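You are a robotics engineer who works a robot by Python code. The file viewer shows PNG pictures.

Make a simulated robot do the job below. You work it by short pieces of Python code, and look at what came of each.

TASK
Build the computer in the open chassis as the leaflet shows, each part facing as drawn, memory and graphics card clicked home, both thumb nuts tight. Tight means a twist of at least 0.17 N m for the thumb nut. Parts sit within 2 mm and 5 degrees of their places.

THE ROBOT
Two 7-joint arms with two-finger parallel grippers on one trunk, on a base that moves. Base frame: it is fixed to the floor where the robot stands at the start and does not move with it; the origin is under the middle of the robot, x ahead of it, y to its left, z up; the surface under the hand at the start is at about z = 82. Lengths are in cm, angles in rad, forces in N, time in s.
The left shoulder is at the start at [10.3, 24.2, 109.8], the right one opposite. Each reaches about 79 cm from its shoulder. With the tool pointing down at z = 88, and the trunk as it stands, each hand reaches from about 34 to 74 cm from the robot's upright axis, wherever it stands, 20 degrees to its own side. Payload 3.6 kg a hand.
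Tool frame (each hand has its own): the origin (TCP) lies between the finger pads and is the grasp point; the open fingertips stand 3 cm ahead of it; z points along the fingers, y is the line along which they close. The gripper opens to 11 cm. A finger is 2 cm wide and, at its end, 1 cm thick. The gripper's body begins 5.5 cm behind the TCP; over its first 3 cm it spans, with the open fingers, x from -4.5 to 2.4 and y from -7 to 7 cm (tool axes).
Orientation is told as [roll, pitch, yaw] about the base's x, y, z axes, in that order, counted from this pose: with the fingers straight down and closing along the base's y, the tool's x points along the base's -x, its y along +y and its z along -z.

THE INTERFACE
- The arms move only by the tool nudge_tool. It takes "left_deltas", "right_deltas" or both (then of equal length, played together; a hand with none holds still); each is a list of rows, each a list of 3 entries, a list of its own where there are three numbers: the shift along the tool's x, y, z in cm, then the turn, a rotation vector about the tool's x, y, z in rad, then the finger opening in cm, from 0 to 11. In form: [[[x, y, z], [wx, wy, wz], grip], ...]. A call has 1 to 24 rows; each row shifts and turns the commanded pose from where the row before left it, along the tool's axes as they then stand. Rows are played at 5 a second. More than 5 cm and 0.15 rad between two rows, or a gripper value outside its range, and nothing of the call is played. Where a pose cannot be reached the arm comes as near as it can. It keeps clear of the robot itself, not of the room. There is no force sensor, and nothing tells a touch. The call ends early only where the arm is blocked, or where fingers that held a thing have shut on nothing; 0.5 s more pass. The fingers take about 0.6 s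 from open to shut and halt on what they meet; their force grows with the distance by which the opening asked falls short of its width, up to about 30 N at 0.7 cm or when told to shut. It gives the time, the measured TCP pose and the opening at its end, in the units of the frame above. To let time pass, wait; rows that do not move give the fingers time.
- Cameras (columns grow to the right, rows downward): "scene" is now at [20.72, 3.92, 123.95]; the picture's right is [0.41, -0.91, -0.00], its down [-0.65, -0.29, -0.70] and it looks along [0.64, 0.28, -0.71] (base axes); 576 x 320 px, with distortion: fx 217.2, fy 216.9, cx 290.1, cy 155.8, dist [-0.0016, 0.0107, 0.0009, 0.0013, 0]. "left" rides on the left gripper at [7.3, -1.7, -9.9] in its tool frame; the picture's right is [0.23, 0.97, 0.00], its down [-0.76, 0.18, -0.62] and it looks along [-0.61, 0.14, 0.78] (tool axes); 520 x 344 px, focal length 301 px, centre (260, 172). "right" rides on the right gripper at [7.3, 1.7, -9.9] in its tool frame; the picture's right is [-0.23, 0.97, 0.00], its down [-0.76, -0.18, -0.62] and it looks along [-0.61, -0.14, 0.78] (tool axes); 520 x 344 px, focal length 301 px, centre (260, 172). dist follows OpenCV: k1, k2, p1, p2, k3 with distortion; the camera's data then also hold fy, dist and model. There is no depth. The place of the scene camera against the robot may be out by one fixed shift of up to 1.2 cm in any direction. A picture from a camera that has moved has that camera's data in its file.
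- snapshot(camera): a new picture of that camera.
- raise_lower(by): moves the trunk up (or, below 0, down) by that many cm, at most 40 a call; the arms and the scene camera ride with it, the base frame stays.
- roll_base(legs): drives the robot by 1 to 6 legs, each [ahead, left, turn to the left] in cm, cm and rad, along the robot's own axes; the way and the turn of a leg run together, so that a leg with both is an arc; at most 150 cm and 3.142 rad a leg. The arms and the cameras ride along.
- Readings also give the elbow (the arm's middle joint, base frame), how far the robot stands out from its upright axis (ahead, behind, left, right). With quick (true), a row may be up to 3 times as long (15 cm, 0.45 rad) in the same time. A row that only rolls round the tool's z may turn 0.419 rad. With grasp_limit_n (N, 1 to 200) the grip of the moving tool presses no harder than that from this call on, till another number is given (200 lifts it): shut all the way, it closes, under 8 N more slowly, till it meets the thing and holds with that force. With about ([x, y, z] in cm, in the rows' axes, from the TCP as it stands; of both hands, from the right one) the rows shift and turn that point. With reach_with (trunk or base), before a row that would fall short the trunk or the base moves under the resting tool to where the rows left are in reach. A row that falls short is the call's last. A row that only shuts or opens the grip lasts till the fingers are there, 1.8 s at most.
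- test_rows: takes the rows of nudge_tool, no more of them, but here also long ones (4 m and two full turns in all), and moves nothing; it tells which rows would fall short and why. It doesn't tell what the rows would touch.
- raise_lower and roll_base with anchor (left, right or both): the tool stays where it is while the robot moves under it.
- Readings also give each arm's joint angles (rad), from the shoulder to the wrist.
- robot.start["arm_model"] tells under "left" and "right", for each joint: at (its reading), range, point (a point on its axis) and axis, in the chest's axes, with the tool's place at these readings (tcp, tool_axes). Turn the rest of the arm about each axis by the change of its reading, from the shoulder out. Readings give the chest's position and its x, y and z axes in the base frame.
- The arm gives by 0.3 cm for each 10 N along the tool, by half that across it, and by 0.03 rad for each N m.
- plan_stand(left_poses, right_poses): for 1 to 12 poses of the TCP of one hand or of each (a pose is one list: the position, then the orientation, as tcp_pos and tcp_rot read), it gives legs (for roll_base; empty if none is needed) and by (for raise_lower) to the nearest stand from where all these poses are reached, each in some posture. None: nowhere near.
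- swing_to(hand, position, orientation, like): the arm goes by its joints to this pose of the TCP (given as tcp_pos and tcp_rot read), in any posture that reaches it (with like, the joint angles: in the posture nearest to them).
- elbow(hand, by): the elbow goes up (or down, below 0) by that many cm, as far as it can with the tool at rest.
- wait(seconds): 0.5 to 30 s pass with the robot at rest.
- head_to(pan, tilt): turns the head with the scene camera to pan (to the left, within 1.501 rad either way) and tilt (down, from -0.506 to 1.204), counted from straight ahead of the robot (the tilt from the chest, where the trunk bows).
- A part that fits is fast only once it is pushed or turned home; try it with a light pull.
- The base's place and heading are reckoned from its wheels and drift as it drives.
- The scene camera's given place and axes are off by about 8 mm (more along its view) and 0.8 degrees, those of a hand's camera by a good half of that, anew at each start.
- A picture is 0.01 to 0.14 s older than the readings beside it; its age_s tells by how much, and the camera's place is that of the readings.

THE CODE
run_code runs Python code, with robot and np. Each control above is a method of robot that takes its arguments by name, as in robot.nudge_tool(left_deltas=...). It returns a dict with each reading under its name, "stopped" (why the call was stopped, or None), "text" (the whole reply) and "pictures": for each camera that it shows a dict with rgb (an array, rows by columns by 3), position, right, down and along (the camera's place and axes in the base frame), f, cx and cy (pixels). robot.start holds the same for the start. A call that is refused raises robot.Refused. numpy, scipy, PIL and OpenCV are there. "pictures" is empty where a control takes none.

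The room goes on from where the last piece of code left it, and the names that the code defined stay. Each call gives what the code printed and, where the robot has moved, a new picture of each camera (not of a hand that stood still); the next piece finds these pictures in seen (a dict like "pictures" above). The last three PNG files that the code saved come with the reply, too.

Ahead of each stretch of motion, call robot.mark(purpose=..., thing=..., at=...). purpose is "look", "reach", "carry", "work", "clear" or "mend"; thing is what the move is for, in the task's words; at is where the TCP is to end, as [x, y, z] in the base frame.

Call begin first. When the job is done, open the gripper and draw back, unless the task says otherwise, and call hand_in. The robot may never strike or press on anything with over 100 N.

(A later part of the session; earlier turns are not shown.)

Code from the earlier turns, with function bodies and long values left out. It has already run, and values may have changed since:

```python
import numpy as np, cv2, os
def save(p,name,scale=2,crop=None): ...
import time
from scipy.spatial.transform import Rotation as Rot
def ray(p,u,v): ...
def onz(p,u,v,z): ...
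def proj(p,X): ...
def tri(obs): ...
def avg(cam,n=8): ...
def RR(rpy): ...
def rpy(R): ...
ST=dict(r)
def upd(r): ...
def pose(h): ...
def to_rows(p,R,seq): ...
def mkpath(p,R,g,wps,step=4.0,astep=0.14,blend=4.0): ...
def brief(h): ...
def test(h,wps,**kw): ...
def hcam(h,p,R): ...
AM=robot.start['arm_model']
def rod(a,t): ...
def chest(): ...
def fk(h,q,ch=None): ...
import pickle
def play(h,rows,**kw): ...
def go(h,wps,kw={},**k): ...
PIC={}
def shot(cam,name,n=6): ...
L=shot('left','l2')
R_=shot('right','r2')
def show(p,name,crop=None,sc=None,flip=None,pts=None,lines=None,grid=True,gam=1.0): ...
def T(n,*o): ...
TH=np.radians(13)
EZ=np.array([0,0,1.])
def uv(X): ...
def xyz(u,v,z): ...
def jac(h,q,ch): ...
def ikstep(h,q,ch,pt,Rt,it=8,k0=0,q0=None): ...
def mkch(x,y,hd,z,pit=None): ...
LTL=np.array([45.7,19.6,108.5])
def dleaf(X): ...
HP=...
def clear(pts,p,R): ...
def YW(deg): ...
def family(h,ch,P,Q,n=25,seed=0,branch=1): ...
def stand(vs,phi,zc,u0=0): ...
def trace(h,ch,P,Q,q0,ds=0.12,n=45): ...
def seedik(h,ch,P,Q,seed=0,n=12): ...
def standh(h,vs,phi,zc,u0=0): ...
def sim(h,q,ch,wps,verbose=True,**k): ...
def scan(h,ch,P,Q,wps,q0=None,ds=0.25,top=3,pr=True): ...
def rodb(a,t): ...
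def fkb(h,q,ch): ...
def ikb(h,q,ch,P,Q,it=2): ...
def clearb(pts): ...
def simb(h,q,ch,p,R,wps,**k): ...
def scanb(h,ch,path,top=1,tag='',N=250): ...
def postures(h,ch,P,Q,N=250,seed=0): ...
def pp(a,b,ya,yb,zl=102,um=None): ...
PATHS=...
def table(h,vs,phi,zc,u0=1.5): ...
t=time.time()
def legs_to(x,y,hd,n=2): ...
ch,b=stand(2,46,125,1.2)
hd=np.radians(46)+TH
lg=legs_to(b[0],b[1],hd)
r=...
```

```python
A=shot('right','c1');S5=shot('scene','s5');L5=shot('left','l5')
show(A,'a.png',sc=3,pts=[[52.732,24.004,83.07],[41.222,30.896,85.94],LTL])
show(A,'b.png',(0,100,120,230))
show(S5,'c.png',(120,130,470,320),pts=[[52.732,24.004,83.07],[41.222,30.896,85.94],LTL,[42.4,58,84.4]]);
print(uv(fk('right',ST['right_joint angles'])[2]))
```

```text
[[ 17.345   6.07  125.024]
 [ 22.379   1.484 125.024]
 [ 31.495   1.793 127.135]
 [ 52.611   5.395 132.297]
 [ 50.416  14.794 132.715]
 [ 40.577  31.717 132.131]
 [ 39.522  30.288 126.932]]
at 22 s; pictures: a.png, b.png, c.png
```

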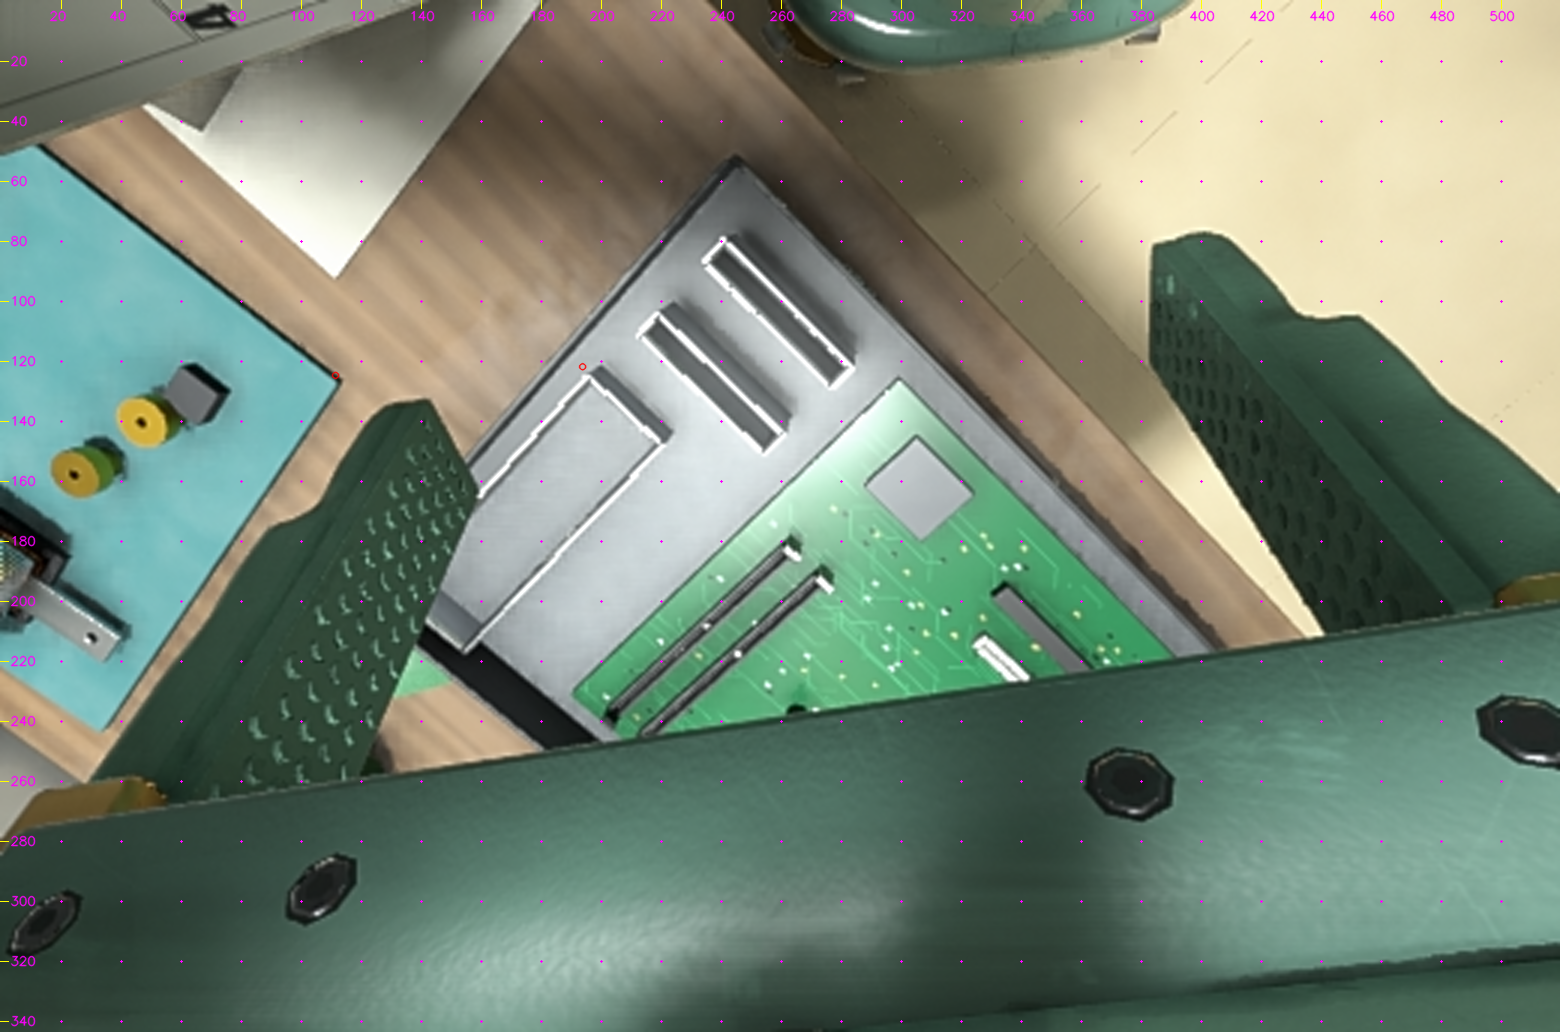

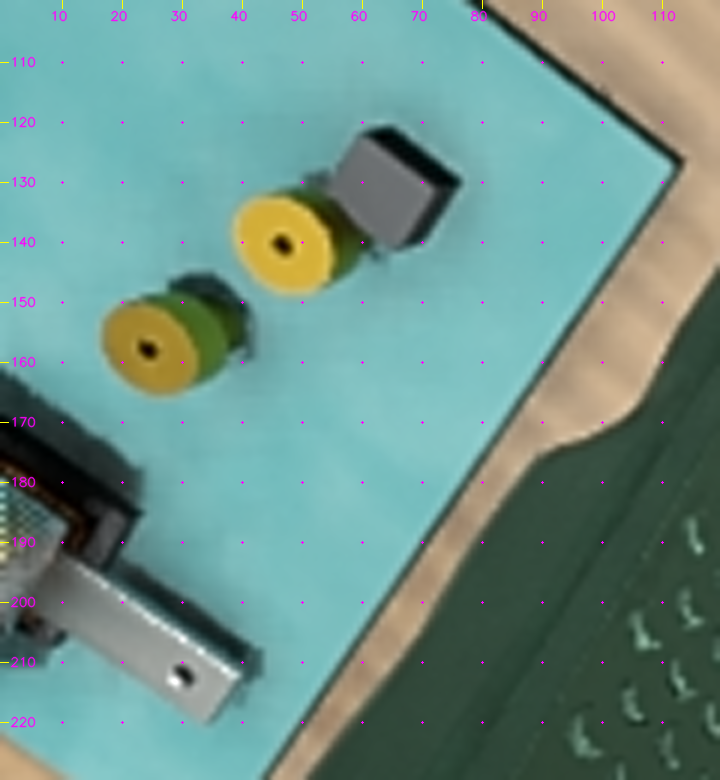

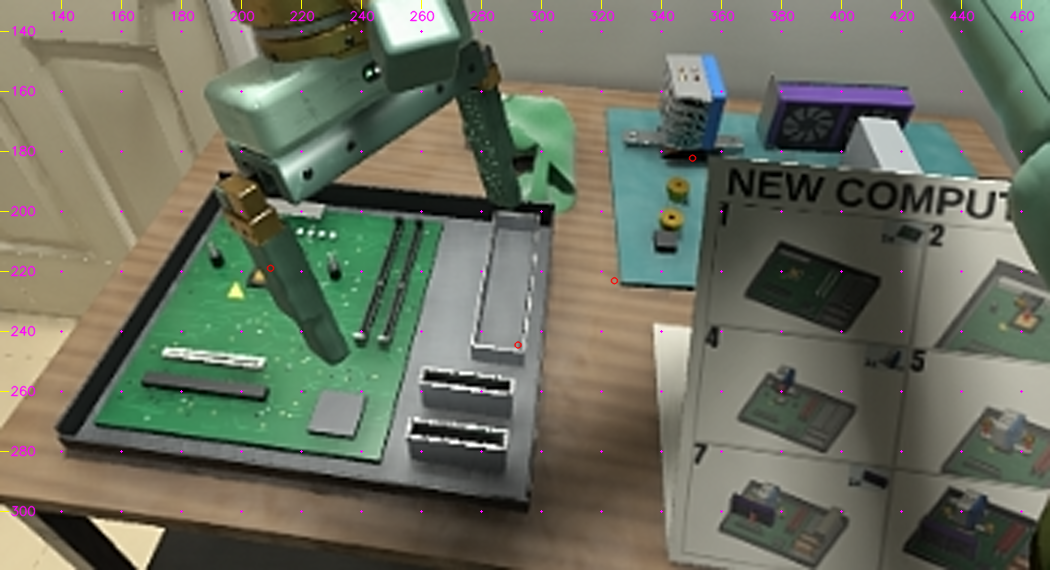

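```python
def mkch(x,y,hd,z,pit=None):
    if pit is None: pit=0.005+max(0,0.00935*(135-z))
    Rz=rod([0,0,1],hd);return np.array([x,y,0])+Rz@[36.2*np.sin(pit),0,z],Rz@rod([0,1,0],pit)
print(uv(onz(R_,289.5,120.3,83.8)),uv(onz(R_,284.3,125.7,83.8)),uv(onz(L,127.5,125,83.8)),uv(onz(L,132.3,119,83.8)))
def clearb(pts):
    t=np.linspace(0,1,8)[None,:,None];seg=lambda a,b:pts[:,a,None]+(pts[:,b,None]-pts[:,a,None])*t
    X=np.concatenate([seg(2,3),seg(3,4),seg(4,5)],1);return dleaf(X.reshape(-1,3)).reshape(len(pts),-1).min(1)-5.0
pts=fk('right',ST['right_joint angles'])[2]
ls=[pts]
for X in pts[2:]:
    a=np.linspace(0,6.3,40)[:,None];d=X-S5['position'];e1=np.cross(d,EZ);e1/=np.linalg.norm(e1);e2=np.cross(d,e1);e2/=np.linalg.norm(e2)
    ls.append((X+5*(np.cos(a)*e1+np.sin(a)*e2),(255,0,0)))
show(S5,'a.png',sc=2,lines=[pts[2:]]+ls[2:])
bx,by,bh=ST['robot x, y, heading']
pth=[(73.8,-23.8,86.5,-90),(73.8,-23.8,100,-90),(70,-8,107,-75),(58,18,112,-10),(36.9,26.7,114,54)]
for du,dv,dh,zc in((0,0,0,125),(0,0,0,120),(0,0,0,117),(1.5,0,0.15,121),(1.5,0,0.3,122),(1,-8,0,125),(1,-12,0,125),(1,-16,0,125)):
    b=np.array([bx,by,0])+xyz(du,dv,0);scanb('right',mkch(b[0],b[1],bh+dh,zc),pth,2,str((du,dv,dh,zc)))
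```

```text
[ 72.673 -23.499  83.8  ] [ 74.067 -25.186  83.8  ] [ 74.373 -26.076  83.8  ] [ 72.49  -24.244  83.8  ]
(0, 0, 0, 125) none
(0, 0, 0, 120) C3.1 M0.23 E0.0 D0.16 [ 1.24  1.52 -1.94  0.61 -1.2   1.3  -2.18] [ 1.69  0.78 -1.02  2.28 -2.29  2.61 -2.76]
(0, 0, 0, 120) C3.1 M0.23 E0.0 D0.16 [ 1.24  1.52 -1.94  0.61 -1.2   1.3  -2.18] [ 1.69  0.78 -1.02  2.28 -2.29  2.61 -2.76]
(0, 0, 0, 117) C2.2 M0.17 E0.0 D0.13 [ 0.86  1.63 -1.42  0.74 -1.34  1.34 -2.14] [-0.29  2.39  0.95  2.26 -1.3   1.59 -2.56]
(0, 0, 0, 117) C2.2 M0.17 E0.0 D0.13 [ 0.86  1.63 -1.42  0.74 -1.34  1.34 -2.14] [-0.29  2.39  0.95  2.26 -1.3   1.59 -2.56]
(1.5, 0, 0.15, 121) C6.3 M0.08 E0.0 D0.14 [ 0.78  1.64 -2.01  0.68 -0.56  1.13 -2.35] [-0.02  2.49  0.5   2.44 -1.11  1.23 -2.48]
(1.5, 0, 0.15, 121) C6.3 M0.08 E0.0 D0.14 [ 0.79  1.64 -2.02  0.68 -0.56  1.13 -2.35] [-0.03  2.48  0.5   2.44 -1.12  1.24 -2.47]
(1.5, 0, 0.3, 122) C1.1 M0.00 E2.0 D0.45 [ 2.23  1.98 -2.49  0.39 -1.67  1.45 -2.41] [-0.11  2.03  0.66  2.51 -1.51  1.69 -2.31]
(1.5, 0, 0.3, 122) C1.1 M0.00 E2.0 D0.45 [ 2.23  1.98 -2.48  0.39 -1.68  1.46 -2.41] [-0.1   2.03  0.66  2.51 -1.51  1.68 -2.31]
(1, -8, 0, 125) C7.9 M0.26 E0.0 D0.16 [ 1.49  1.43 -2.31  0.86 -1.17  1.06 -1.83] [ 1.96  0.63 -1.64  2.03 -1.92  1.9  -2.46]
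(1, -8, 0, 125) C7.9 M0.28 E0.0 D0.16 [ 1.47  1.43 -2.28  0.86 -1.18  1.07 -1.83] [ 1.95  0.63 -1.62  2.03 -1.93  1.92 -2.47]
(1, -12, 0, 125) C8.5 M0.25 E0.0 D0.14 [ 1.57  1.42 -2.32  0.96 -1.29  1.05 -1.67] [ 2.02  0.51 -1.73  1.87 -1.84  1.8  -2.49]
(1, -12, 0, 125) C8.2 M0.34 E0.0 D0.13 [ 1.51  1.42 -2.23  0.96 -1.33  1.07 -1.66] [ 1.98  0.51 -1.68  1.87 -1.89  1.86 -2.5 ]
(1, -16, 0, 125) C8.9 M0.26 E0.0 D0.11 [ 1.6   1.38 -2.3   1.03 -1.38  1.05 -1.53] [ 2.05  0.39 -1.8   1.7  -1.76  1.75 -2.53]
(1, -16, 0, 125) C8.8 M0.29 E0.0 D0.11 [ 1.58  1.39 -2.28  1.03 -1.39  1.06 -1.53] [ 2.04  0.39 -1.79  1.7  -1.78  1.76 -2.54]
at 22 s; pictures: a.png
```

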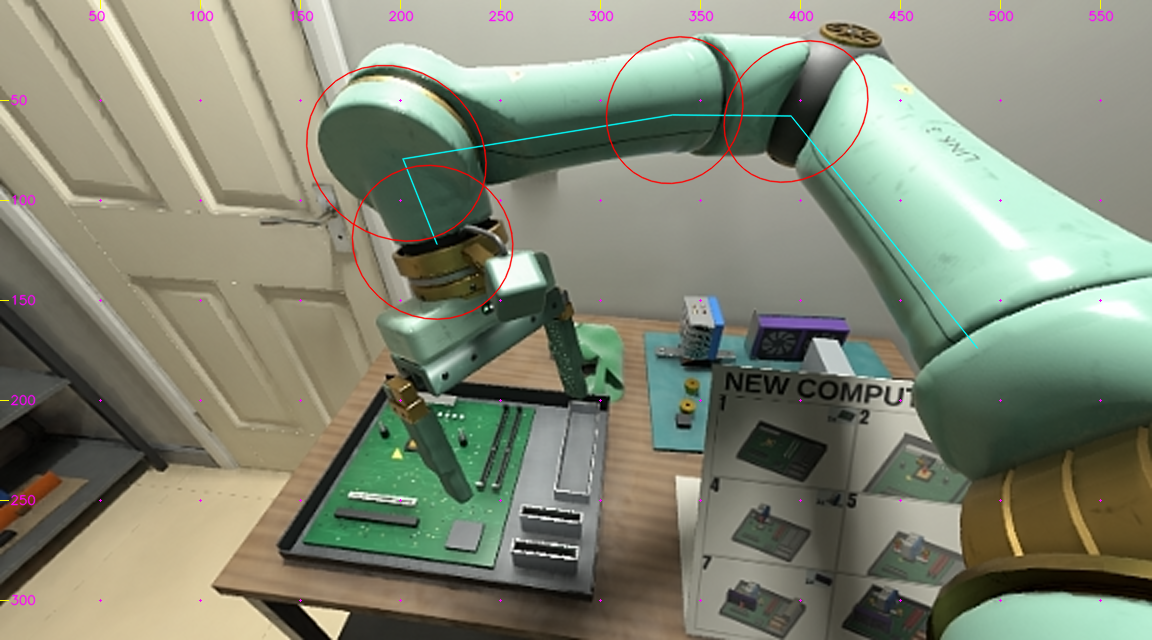

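```python
def W(l): return [(xyz(*w[:3]),YW(w[3]),*(w[4:] or [None])) for w in l]
def lowered(q,zc,h='right'):
    bx,by,bh=ST['robot x, y, heading'];z0=ST['chest position'][2]
    p,R,_,_=fk(h,q,mkch(bx,by,bh,z0))
    for z in np.linspace(z0,zc,6): q,e,pts=ikstep(h,q,mkch(bx,by,bh,z),p+[0,0,z-z0],R)
    return q,mkch(bx,by,bh,zc),p+[0,0,zc-z0],R
out=[(56,18,110,-10),(69,-6,107,-75),(72.6,-23.9,99,-90),(72.6,-23.9,86.5,-90)]
back=[(72.6,-23.9,102,-90),(68,10,105,-180),(54.5,47,95,-270),(54.5,47,87.5,-270)]
for zc in(120,122,123):
    q,ch,p,R=lowered(np.array(ST['right_joint angles']),zc)
    qs=np.array([x[2] for x in trace('right',ch,p,R,q,0.15,7)]);ez=fkb('right',qs,ch)[2][:,3,2];o=np.argsort(ez);qs=qs[o];ez=ez[o]-fk('right',q,ch)[2][3,2]
    q1,C,M,E,D=simb('right',qs,ch,p,R,W(out))
    q2,C2,M2,E2,D2=simb('right',q1,ch,xyz(*out[-1][:3]),YW(-90),W(back))
    print(zc)
    for i in range(len(qs)): print(f'{ez[i]:.1f} C{C[i]:.1f} M{M[i]:.2f} E{E[i]:.1f} D{D[i]:.2f}',np.round(q1[i],2),f'| C{C2[i]:.1f} M{M2[i]:.2f} E{E2[i]:.1f} D{D2[i]:.2f}',np.round(q2[i],2))
```

```text
120
-8.1 C3.6 M0.23 E0.0 D0.17 [ 1.49  1.59 -2.14  0.75 -1.28  1.26 -2.1 ] | C1.3 M0.28 E0.0 D0.18 [ 1.32  0.33 -1.23  0.99 -2.58  1.85  2.42]
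-6.9 C3.6 M0.27 E0.0 D0.20 [ 1.65  1.6  -2.29  0.75 -1.3   1.26 -2.1 ] | C2.8 M0.28 E0.0 D0.22 [ 1.38  0.35 -1.36  0.99 -2.43  1.77  2.48]
-5.7 C3.4 M0.11 E0.0 D0.24 [ 1.84  1.6  -2.45  0.75 -1.32  1.27 -2.09] | C3.2 M0.11 E0.0 D0.26 [ 1.44  0.36 -1.5   0.99 -2.29  1.69  2.53]
-4.3 C2.8 M0.00 E2.7 D0.27 [ 2.05  1.61 -2.57  0.75 -1.37  1.29 -2.09] | C2.6 M0.00 E0.0 D0.30 [ 1.48  0.36 -1.6   0.99 -2.18  1.63  2.56]
-2.9 C1.9 M0.00 E5.3 D0.19 [ 2.28  1.68 -2.57  0.77 -1.58  1.37 -2.08] | C2.1 M0.00 E0.0 D0.19 [ 1.51  0.36 -1.65  0.99 -2.12  1.6   2.58]
-1.5 C0.6 M0.00 E5.4 D0.18 [ 2.52  1.76 -2.57  0.77 -1.86  1.48 -2.1 ] | C0.7 M0.00 E0.0 D0.19 [ 1.56  0.35 -1.77  0.99 -2.    1.53  2.61]
0.0 C-1.3 M0.00 E4.5 D0.15 [ 2.73  1.83 -2.57  0.76 -2.11  1.59 -2.14] | C-1.3 M0.00 E0.0 D0.17 [ 1.63  0.33 -1.92  0.99 -1.84  1.44  2.64]
0.0 C-1.3 M0.00 E4.5 D0.15 [ 2.73  1.83 -2.57  0.76 -2.11  1.59 -2.14] | C-1.3 M0.00 E0.0 D0.17 [ 1.63  0.33 -1.92  0.99 -1.84  1.44  2.64]
1.5 C-3.1 M0.00 E2.3 D0.11 [ 2.86  1.89 -2.57  0.75 -2.33  1.69 -2.19] | C-3.1 M0.00 E0.0 D0.19 [ 1.7   0.3  -2.08  0.99 -1.66  1.34  2.65]
3.0 C-4.7 M0.00 E0.0 D0.09 [ 2.96  1.94 -2.56  0.75 -2.53  1.77 -2.25] | C-4.7 M0.00 E2.7 D0.23 [ 1.71  0.3  -2.09  0.99 -1.65  1.33  2.65]
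4.6 C-4.8 M0.00 E2.9 D0.08 [ 2.97  1.98 -2.49  0.75 -2.69  1.84 -2.3 ] | C-4.8 M0.00 E3.7 D0.26 [ 1.71  0.3  -2.1   0.99 -1.65  1.33  2.65]
6.2 C-4.8 M0.00 E3.4 D0.10 [ 2.97  1.99 -2.48  0.75 -2.71  1.85 -2.31] | C-4.8 M0.00 E3.7 D0.26 [ 1.71  0.3  -2.1   0.99 -1.65  1.33  2.65]
7.8 C-4.8 M0.00 E3.4 D0.13 [ 2.97  1.99 -2.48  0.75 -2.71  1.85 -2.31] | C-4.8 M0.00 E3.7 D0.26 [ 1.71  0.3  -2.1   0.99 -1.65  1.33  2.65]
9.4 C-4.8 M0.00 E3.4 D0.13 [ 2.97  1.99 -2.48  0.75 -2.71  1.85 -2.31] | C-4.8 M0.00 E3.7 D0.26 [ 1.71  0.3  -2.1   0.99 -1.65  1.33  2.65]
122
-8.1 C4.5 M0.21 E0.0 D0.17 [ 1.23  1.51 -2.04  0.66 -1.09  1.21 -2.15] | C2.1 M0.25 E0.0 D0.17 [ 1.27  0.28 -1.19  0.88 -2.61  1.81  2.38]
-6.9 C4.7 M0.25 E0.0 D0.21 [ 1.36  1.5  -2.2   0.66 -1.06  1.2  -2.15] | C3.7 M0.36 E0.0 D0.21 [ 1.33  0.3  -1.35  0.88 -2.44  1.72  2.44]
-5.6 C4.9 M0.19 E0.0 D0.26 [ 1.49  1.49 -2.38  0.66 -1.01  1.19 -2.16] | C4.9 M0.19 E0.0 D0.26 [ 1.39  0.31 -1.5   0.88 -2.27  1.64  2.5 ]
-4.3 C5.1 M0.00 E0.1 D0.33 [ 1.63  1.48 -2.57  0.66 -0.94  1.17 -2.18] | C4.9 M0.00 E0.0 D0.33 [ 1.46  0.31 -1.66  0.88 -2.1   1.55  2.54]
-2.9 C5.0 M0.00 E3.3 D0.30 [ 1.75  1.5  -2.57  0.68 -1.    1.19 -2.16] | C4.9 M0.00 E0.0 D0.32 [ 1.46  0.31 -1.67  0.88 -2.09  1.55  2.55]
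-1.5 C4.2 M0.00 E4.9 D0.20 [ 2.16  1.66 -2.57  0.78 -1.49  1.31 -2.06] | C4.6 M0.00 E3.4 D0.23 [ 1.47  0.31 -1.7   0.88 -2.06  1.53  2.55]
0.0 C2.6 M0.00 E5.5 D0.15 [ 2.42  1.75 -2.57  0.78 -1.78  1.44 -2.09] | C2.6 M0.00 E5.5 D0.18 [ 1.52  0.3  -1.81  0.88 -1.94  1.47  2.58]
0.0 C2.6 M0.00 E5.5 D0.15 [ 2.42  1.75 -2.57  0.78 -1.78  1.44 -2.09] | C2.6 M0.00 E5.5 D0.18 [ 1.52  0.3  -1.81  0.88 -1.94  1.47  2.58]
1.5 C0.1 M0.00 E8.2 D0.14 [ 2.82  1.85 -2.57  0.72 -2.12  1.57 -2.16] | C0.1 M0.00 E6.0 D0.18 [ 1.63  0.26 -2.09  0.88 -1.63  1.32  2.61]
3.0 C-2.1 M0.00 E4.5 D0.11 [ 2.97  1.92 -2.57  0.67 -2.39  1.66 -2.22] | C-2.1 M0.00 E4.3 D0.21 [ 1.64  0.26 -2.11  0.88 -1.62  1.31  2.61]
4.6 C-3.5 M0.00 E3.5 D0.09 [ 2.97  1.96 -2.57  0.67 -2.54  1.72 -2.26] | C-3.5 M0.00 E4.5 D0.24 [ 1.64  0.26 -2.11  0.88 -1.62  1.31  2.61]
6.2 C-4.2 M0.00 E5.4 D0.08 [ 2.97  1.98 -2.57  0.68 -2.63  1.76 -2.29] | C-4.2 M0.00 E4.6 D0.25 [ 1.64  0.26 -2.11  0.88 -1.62  1.31  2.61]
7.8 C-4.5 M0.00 E6.0 D0.11 [ 2.97  1.99 -2.57  0.68 -2.66  1.77 -2.29] | C-4.5 M0.00 E4.7 D0.25 [ 1.64  0.26 -2.11  0.88 -1.62  1.31  2.61]
9.3 C-4.5 M0.00 E6.0 D0.11 [ 2.97  1.99 -2.57  0.68 -2.66  1.77 -2.29] | C-4.5 M0.00 E4.7 D0.25 [ 1.64  0.26 -2.11  0.88 -1.62  1.31  2.61]
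123
-8.1 C4.6 M0.20 E0.0 D0.16 [ 1.1   1.46 -1.97  0.6  -1.03  1.2  -2.17] | C2.5 M0.24 E0.0 D0.16 [ 1.25  0.25 -1.17  0.82 -2.62  1.78  2.36]
-6.9 C4.8 M0.24 E0.0 D0.20 [ 1.22  1.46 -2.14  0.6  -0.97  1.19 -2.18] | C4.1 M0.42 E0.0 D0.19 [ 1.31  0.27 -1.33  0.82 -2.45  1.7   2.42]
-5.6 C5.0 M0.26 E0.0 D0.24 [ 1.33  1.45 -2.3   0.6  -0.91  1.18 -2.2 ] | C5.0 M0.26 E0.0 D0.23 [ 1.37  0.28 -1.49  0.82 -2.27  1.62  2.48]
-4.3 C5.3 M0.09 E0.0 D0.29 [ 1.44  1.43 -2.48  0.6  -0.82  1.17 -2.22] | C5.3 M0.07 E0.0 D0.30 [ 1.43  0.28 -1.66  0.82 -2.1   1.53  2.52]
-2.9 C5.5 M0.00 E1.4 D0.33 [ 1.51  1.42 -2.57  0.6  -0.77  1.16 -2.23] | C5.5 M0.00 E0.8 D0.34 [ 1.45  0.28 -1.71  0.82 -2.04  1.5   2.53]
-1.5 C5.7 M0.00 E4.1 D0.40 [ 1.61  1.45 -2.57  0.64 -0.84  1.16 -2.2 ] | C5.9 M0.00 E0.7 D0.34 [ 1.45  0.28 -1.71  0.82 -2.04  1.5   2.53]
0.0 C4.8 M0.00 E8.1 D0.21 [ 2.2   1.66 -2.57  0.77 -1.45  1.3  -2.08] | C5.6 M0.00 E4.5 D0.29 [ 1.47  0.28 -1.75  0.82 -2.    1.48  2.54]
0.0 C4.8 M0.00 E8.1 D0.21 [ 2.2   1.66 -2.57  0.77 -1.45  1.3  -2.08] | C5.6 M0.00 E4.5 D0.29 [ 1.47  0.28 -1.75  0.82 -2.    1.48  2.54]
1.5 C2.2 M0.00 E9.2 D0.16 [ 2.66  1.81 -2.57  0.74 -1.94  1.5  -2.12] | C2.2 M0.00 E8.5 D0.17 [ 1.56  0.25 -2.    0.82 -1.72  1.36  2.57]
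3.0 C-1.0 M0.00 E6.8 D0.13 [ 2.97  1.91 -2.57  0.64 -2.34  1.62 -2.21] | C-1.0 M0.00 E5.7 D0.22 [ 1.6   0.23 -2.11  0.82 -1.6   1.3   2.58]
4.6 C-2.6 M0.00 E4.9 D0.10 [ 2.97  1.96 -2.57  0.62 -2.51  1.68 -2.25] | C-2.6 M0.00 E6.3 D0.24 [ 1.6   0.23 -2.11  0.82 -1.6   1.3   2.58]
6.2 C-3.3 M0.00 E6.1 D0.09 [ 2.97  1.98 -2.57  0.64 -2.6   1.71 -2.27] | C-3.3 M0.00 E6.1 D0.25 [ 1.6   0.23 -2.11  0.82 -1.6   1.3   2.58]
7.7 C-3.6 M0.00 E6.9 D0.11 [ 2.97  1.99 -2.57  0.64 -2.64  1.74 -2.29] | C-3.6 M0.00 E6.0 D0.25 [ 1.6   0.23 -2.11  0.82 -1.6   1.3   2.58]
9.3 C-3.6 M0.00 E6.9 D0.11 [ 2.97  1.99 -2.57  0.64 -2.64  1.74 -2.29] | C-3.6 M0.00 E6.0 D0.25 [ 1.6   0.23 -2.11  0.82 -1.6   1.3   2.58]
at 22 s; pictures: none, as the robot has not moved
```

```python
robot.mark(purpose="reach",thing="processor",at=xyz(72.6,-23.9,86.5).tolist())
r=upd(robot.raise_lower(by=-3.2));brief('right')
r=upd(robot.elbow(hand='right',by=-6.0));brief('right')
def chk(wps,h='right',**k):
    return sim(h,ST[h+'_joint angles'],chest(),wps,**k)
def clear(pts,p,R): return min(clearb(pts[None])[0],dleaf(p+HP@R.T).min())
q=chk(W(out));sim('right',q,chest(),W(back));
```

```text
right pos [30.03, 34.4, 110.87] rot [-0.002, 0.332, 1.161] w 10.97 q [1.974, 0.787, -1.662, 2.089, -1.744, 2.086, -2.642] elb [50.61, 17.68, 128.08] | chest [-0.17, 17.28, 122.08] base [-2.63, 13.67, 1.062] t 23.0 stopped None
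right pos [30.01, 34.33, 110.69] rot [0.003, 0.334, 1.163] w 10.97 q [1.684, 0.775, -1.325, 2.091, -2.037, 2.403, -2.744] elb [50.97, 18.79, 122.38] | chest [-0.07, 17.52, 122.13] base [-2.63, 13.67, 1.062] t 23.9 stopped None
rows 25 clear 5.0 lim 0.31 err 0.00 dq 0.38 q [ 1.416  1.517 -2.245  0.699 -1.086  1.183 -2.121] elb [ 48.226 -16.214 119.088]
rows 28 clear 3.6 lim 0.41 err 0.00 dq 0.40 q [ 1.316  0.286 -1.333  0.873 -2.456  1.727  2.441] elb [ 46.976  19.472 111.345]
at 24 s; pictures: scene, right, left
```

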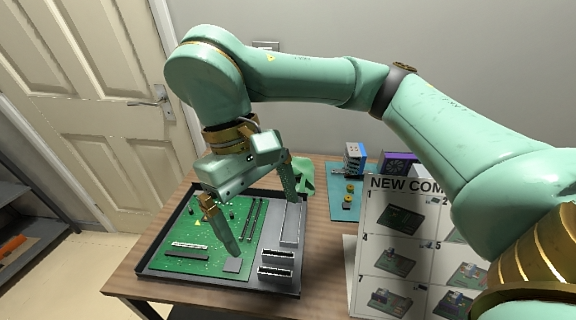

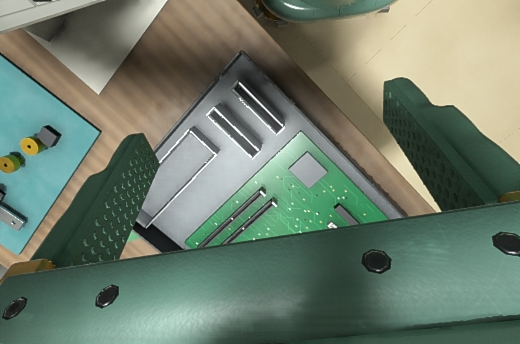

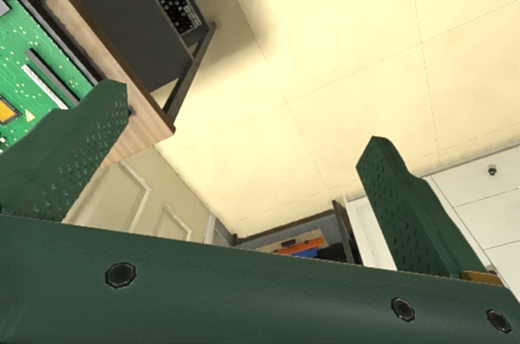

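```python
shot('right','c2')
def sgo(wps,minc=2.5,kw={},**k):
    chk(wps,**k);r=sim.res
    assert r[:,0].min()>minc and r[:,2].max()<0.3 and r[:,1].min()>0.02,'unsafe'
    return go('right',wps,kw,**k)
sgo(W([(57,17,109,-35)]));A=shot('right','m1')
sgo(W([(67,-2,106,-75)]));B=shot('right','m2')
show(A,'a.png',(0,0,520,260),3);show(B,'b.png',(0,0,520,260),3);
```

```text
rows 12 clear 7.4 lim 0.33 err 0.00 dq 0.08 q [ 1.515  1.343 -1.17   1.994 -2.324  2.257 -1.862] elb [ 51.607 -10.654 121.357]
right pos [51.78, 29.5, 109.29] rot [0.0, -0.005, -0.381] w 10.97 q [1.562, 1.34, -1.215, 1.986, -2.316, 2.253, -1.864] elb [52.57, 1.15, 121.55] | chest [-0.1, 17.49, 122.13] base [-2.63, 13.67, 1.062] t 26.9 stopped None
rows 6 clear 6.8 lim 0.54 err 0.00 dq 0.09 q [ 1.468  1.734 -1.29   1.686 -2.187  1.994 -1.701] elb [ 44.705 -20.375 123.214]
right pos [65.85, 13.12, 105.71] rot [0.001, -0.001, -1.081] w 10.97 q [1.405, 1.735, -1.243, 1.682, -2.164, 1.97, -1.689] elb [48.07, -9.49, 123.11] | chest [-0.1, 17.49, 122.13] base [-2.63, 13.67, 1.062] t 28.6 stopped None
at 29 s; pictures: scene, right, a.png, b.png
```

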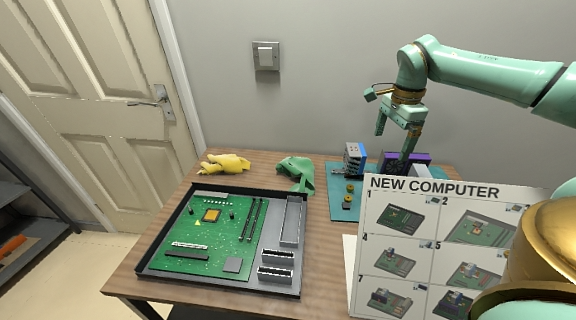

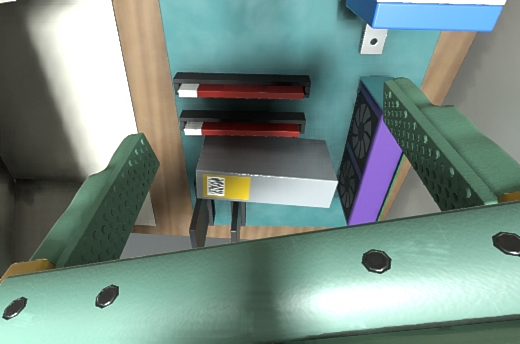

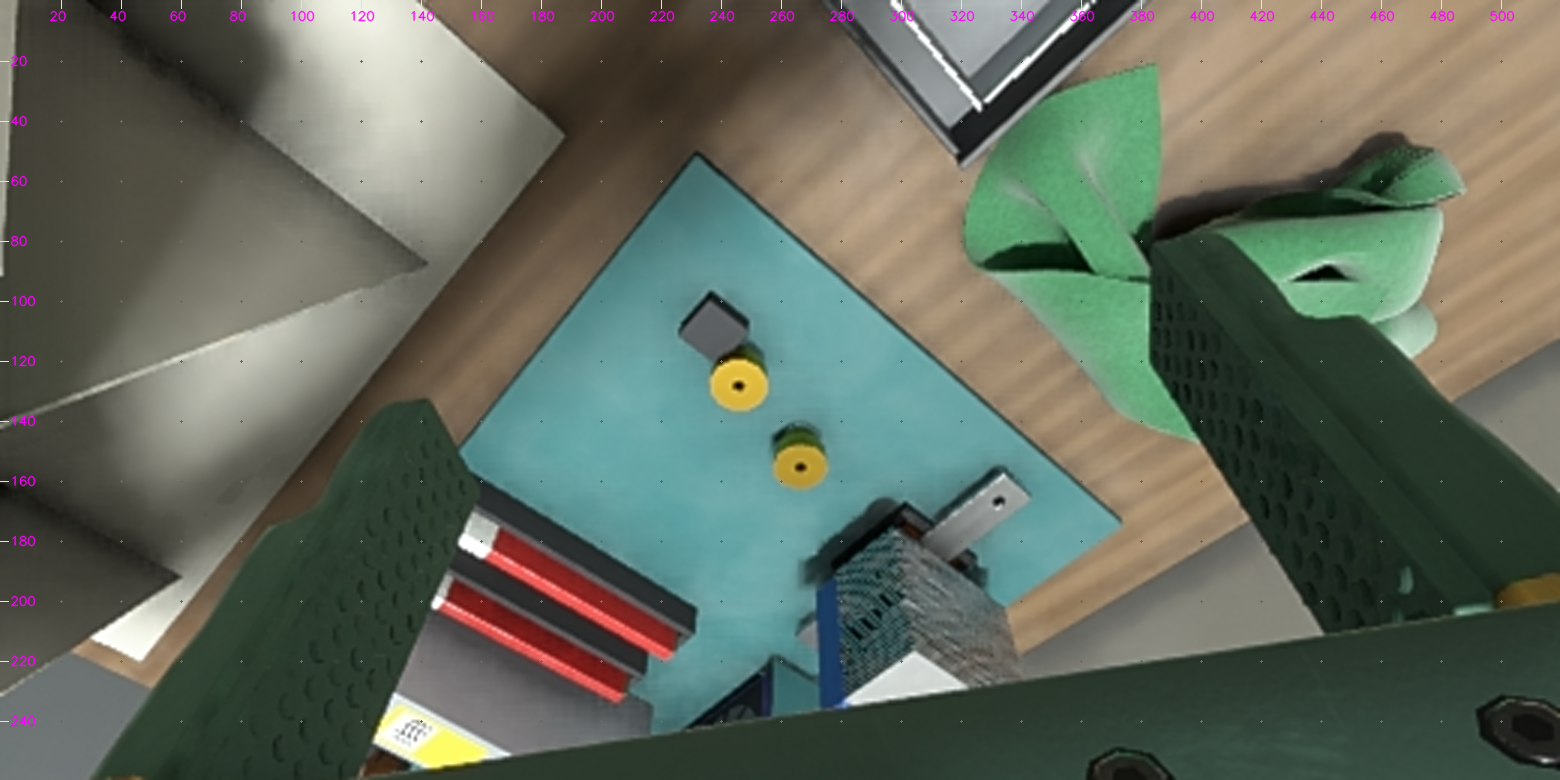

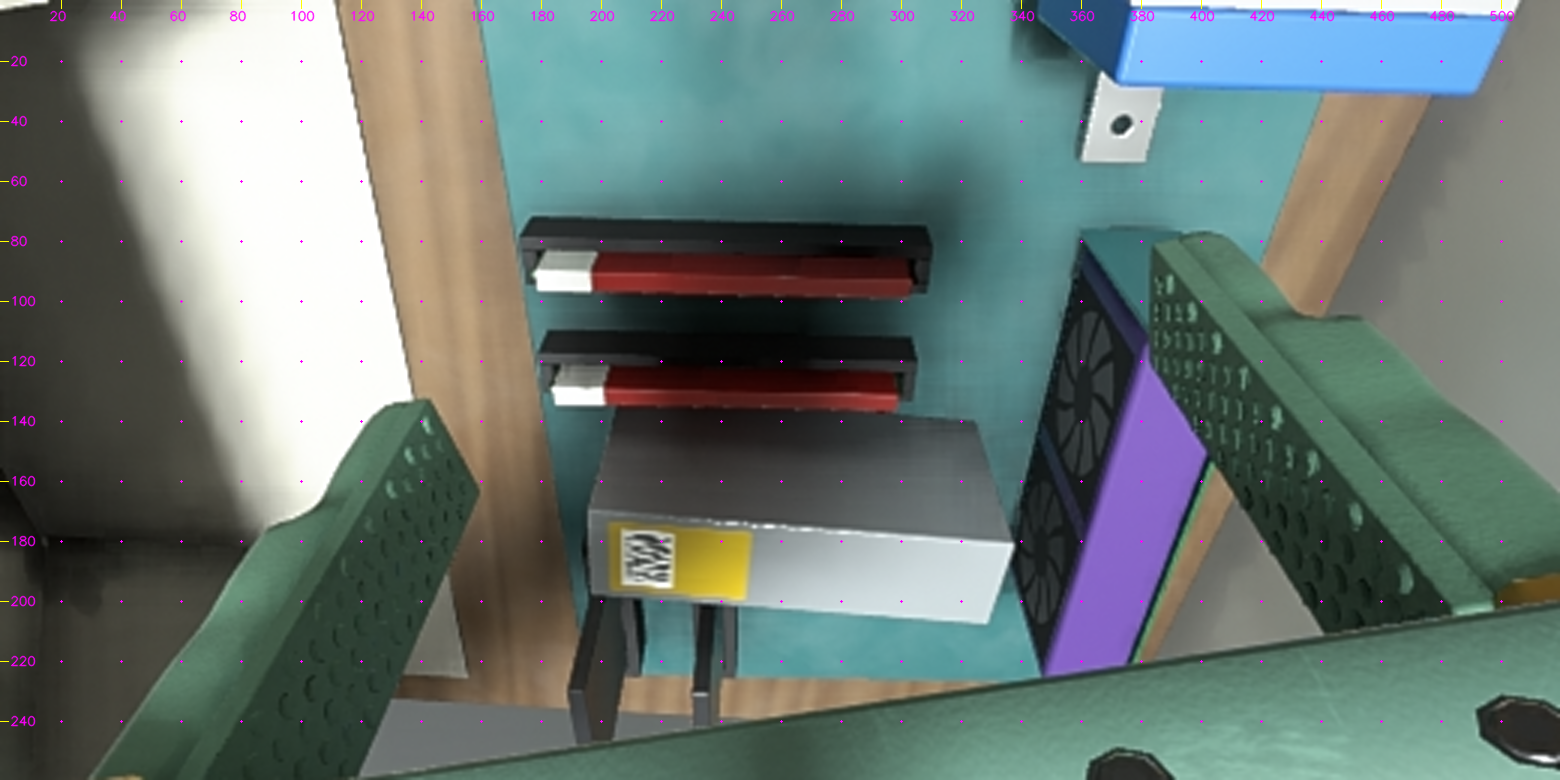

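```python
def brief(h):
    p,R=pose(h);pf,Rf,_,_=fk(h,ST[h+'_joint angles']);e=rpy(rod([0,0,1],-TH)@R)
    print(h,'uv',uv(p),'rp',np.round(e[:2],3),'yaw',round(np.degrees(e[2]),2),'w',ST[h+'_gripper_width'],'fk-',np.round(uv(pf-p),2),'q',np.round(ST[h+'_joint angles'],2),'cz',ST['chest position'][2],'t',ST['time'],ST['stopped'] or '')
def shot(cam,name,n=6):
    p=avg(cam,n)
    h=cam if cam!='scene' else 'right'
    p['tcp'],p['R']=pose(h);p['w']=ST[h+'_gripper_width'];p['st']={k:v for k,v in ST.items() if k!='text'}
    p['cam']=cam;p['base']=list(ST['robot x, y, heading']);p['name']=name
    PIC[name]=p;pickle.dump(p,open(f'pic_{name}.pkl','wb'));return p
brief('right');B['st']=dict(ST)
sgo(W([(71.5,-17,102,-88,7)]));A=shot('right','m3')
show(A,'a.png',(0,0,520,260),3);
for n in('c1','c2','m1','m2','m3'):
    p=PIC[n];print(p['R'].T@(p['position']-p['tcp']),p['R'].T@p['along'],p['R'].T@p['right'])
```

```text
right uv [ 67.114  -2.029 105.71 ] rp [ 0.001 -0.001] yaw -74.94 w 10.97 fk- [-0.03  0.07  0.12] q [ 1.4   1.74 -1.24  1.68 -2.16  1.97 -1.69] cz 122.13 t 28.6 
rows 5 clear 9.7 lim 0.73 err 0.00 dq 0.12 q [ 1.391  1.809 -1.415  1.245 -2.009  1.767 -1.885] elb [ 43.081 -21.801 123.69 ]
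right uv [ 71.236 -16.846 101.79 ] rp [-0.007  0.002] yaw -88.23 w 6.98 fk- [0.18 0.17 0.04] q [ 1.41  1.81 -1.43  1.25 -2.01  1.77 -1.88] cz 122.14 t 30.3 
[ 7.183  1.654 -9.945] [-0.608 -0.139  0.782] [-0.225  0.974 -0.002]
[  7.28    1.706 -10.192] [-0.609 -0.144  0.78 ] [-0.229  0.973  0.001]
[ 7.306  1.525 -9.767] [-0.604 -0.142  0.784] [-0.229  0.974  0.   ]
[  7.311   1.647 -10.056] [-0.605 -0.143  0.783] [-0.229  0.973  0.001]
[ 7.351  1.74  -9.848] [-0.607 -0.14   0.782] [-0.226  0.974 -0.001]
at 30 s; pictures: scene, right, a.png
```

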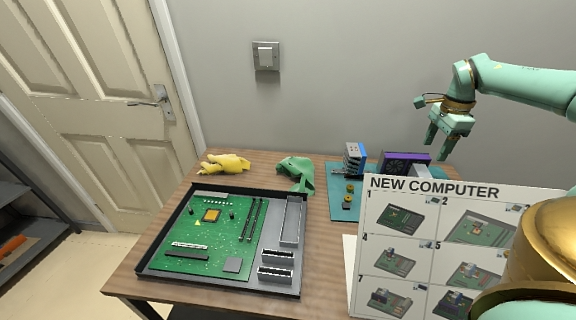

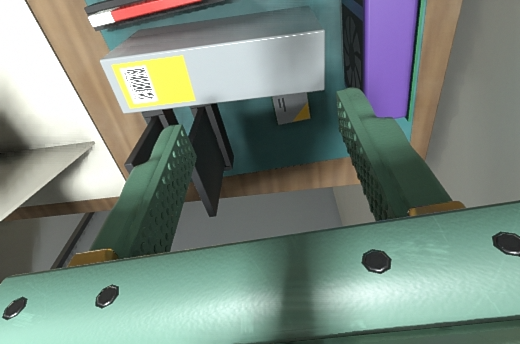

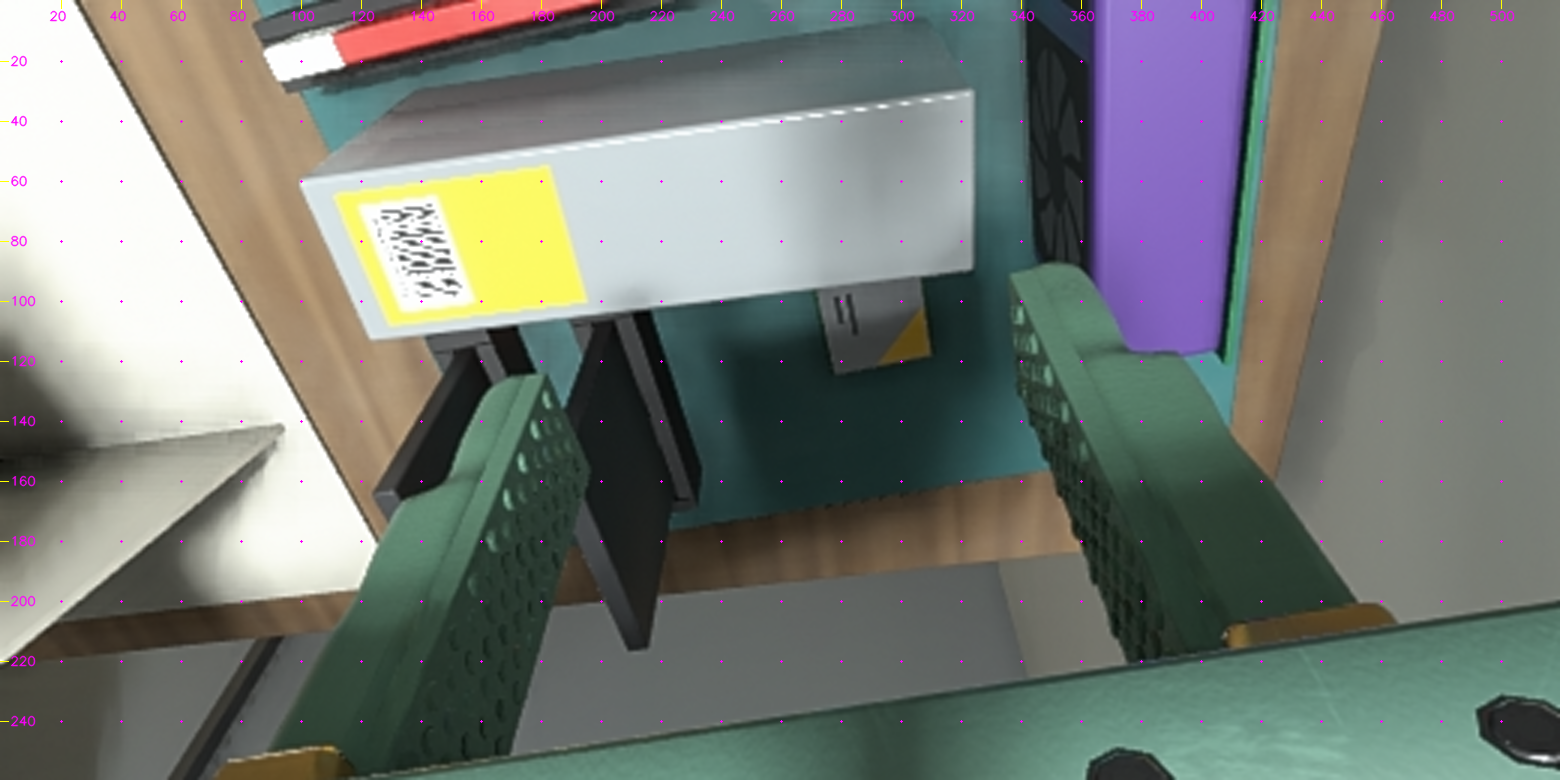

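```python
ns=('leaf1','r2','base1','c1','c2','m1','m2','m3')
def camR(p): return np.array([p['right'],p['down'],p['along']],float).T
Ms=Rot.from_matrix([PIC[n]['R'].T@camR(PIC[n]) for n in ns]);print(Ms.mean().as_matrix().T, np.mean([PIC[n]['R'].T@(PIC[n]['position']-PIC[n]['tcp']) for n in ns],0))
az=np.arctan2(1.7,7.3);el=np.arcsin(0.6226)
MR=np.array([[-np.sin(az),np.cos(az),0],[-np.cos(az)*np.cos(el),-np.sin(az)*np.cos(el),-np.sin(el)],[-np.cos(az)*np.sin(el),-np.sin(az)*np.sin(el),np.cos(el)]]).T;MT=np.array([7.3,1.7,-9.9])
print(MR.T)
def tcpc(p):
    R=Rot.from_matrix(camR(p)).as_matrix()@MR.T;return p['position']-R@MT,R
np.set_printoptions(precision=4)
for n in ns:
    p,R=tcpc(PIC[n]);print(n,uv(p),rpy(rod([0,0,1],-TH)@R)*[1,1,57.296],'| read',uv(PIC[n]['tcp']),rpy(rod([0,0,1],-TH)@PIC[n]['R'])*[1,1,57.296])
np.set_printoptions(precision=3)
for i in range(3):
    x=robot.snapshot(camera='right');print(x.keys(),x['pictures']['right']['position'],x['pictures']['right']['along'])
show(PIC['m3'],'a.png',(320,75,400,150),gam=0.7);show(PIC['m3'],'b.png',(135,110,215,185),gam=0.6);show(PIC['c1'],'c.png',(370,65,450,140),gam=0.7);
```

```text
[[-0.227  0.974  0.   ]
 [-0.762 -0.177 -0.623]
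 [-0.607 -0.141  0.782]] [ 7.296  1.656 -9.976]
[[-0.227  0.974  0.   ]
 [-0.762 -0.177 -0.623]
 [-0.606 -0.141  0.783]]
leaf1 [ 31.2312 -22.7445  99.3472] [-0.0011 -0.1492 -1.6398] | read [ 31.2024 -22.6598  99.35  ] [ 0.001  -0.151  -1.7127]
r2 [ 31.044  -22.5449 139.2114] [-0.0027 -0.1563 -1.7347] | read [ 30.991  -22.5084 139.07  ] [-0.002  -0.155  -1.7127]
base1 [ 29.1191 -25.1391 139.1107] [ 0.0046  0.3302 -6.9271] | read [ 29.1612 -25.1443 138.89  ] [ 0.003   0.333  -7.0413]
c1 [ 37.0965  26.78   114.0693] [-0.0003  0.33   53.6021] | read [ 36.9881  26.6731 114.06  ] [-0.002   0.332  53.5206]
c2 [ 37.0846  26.8094 110.9788] [-0.      0.33   53.5125] | read [ 36.9634  26.6993 110.69  ] [ 0.003   0.334  53.6352]
m1 [ 56.9555  16.9662 109.1352] [  0.0006  -0.0022 -34.9362] | read [ 57.0889  17.096  109.29  ] [  0.      -0.005  -34.8298]
m2 [ 67.0344  -2.024  105.8584] [  0.0002   0.0002 -75.0466] | read [ 67.1136  -2.0293 105.71  ] [  0.001  -0.001 -74.937]
m3 [ 71.287  -16.8055 101.7439] [ -0.0061   0.0009 -88.2004] | read [ 71.2362 -16.8464 101.79  ] [ -0.007    0.002  -88.2297]
dict_keys(['stopped', 'text', 'taken', 'pictures']) [ 73.08   7.16 111.64] [ 0.014 -0.623 -0.782]
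dict_keys(['stopped', 'text', 'taken', 'pictures']) [ 73.08   7.16 111.64] [ 0.014 -0.623 -0.782]
dict_keys(['stopped', 'text', 'taken', 'pictures']) [ 73.08   7.16 111.64] [ 0.014 -0.623 -0.782]
at 30 s; pictures: a.png, b.png, c.png
```

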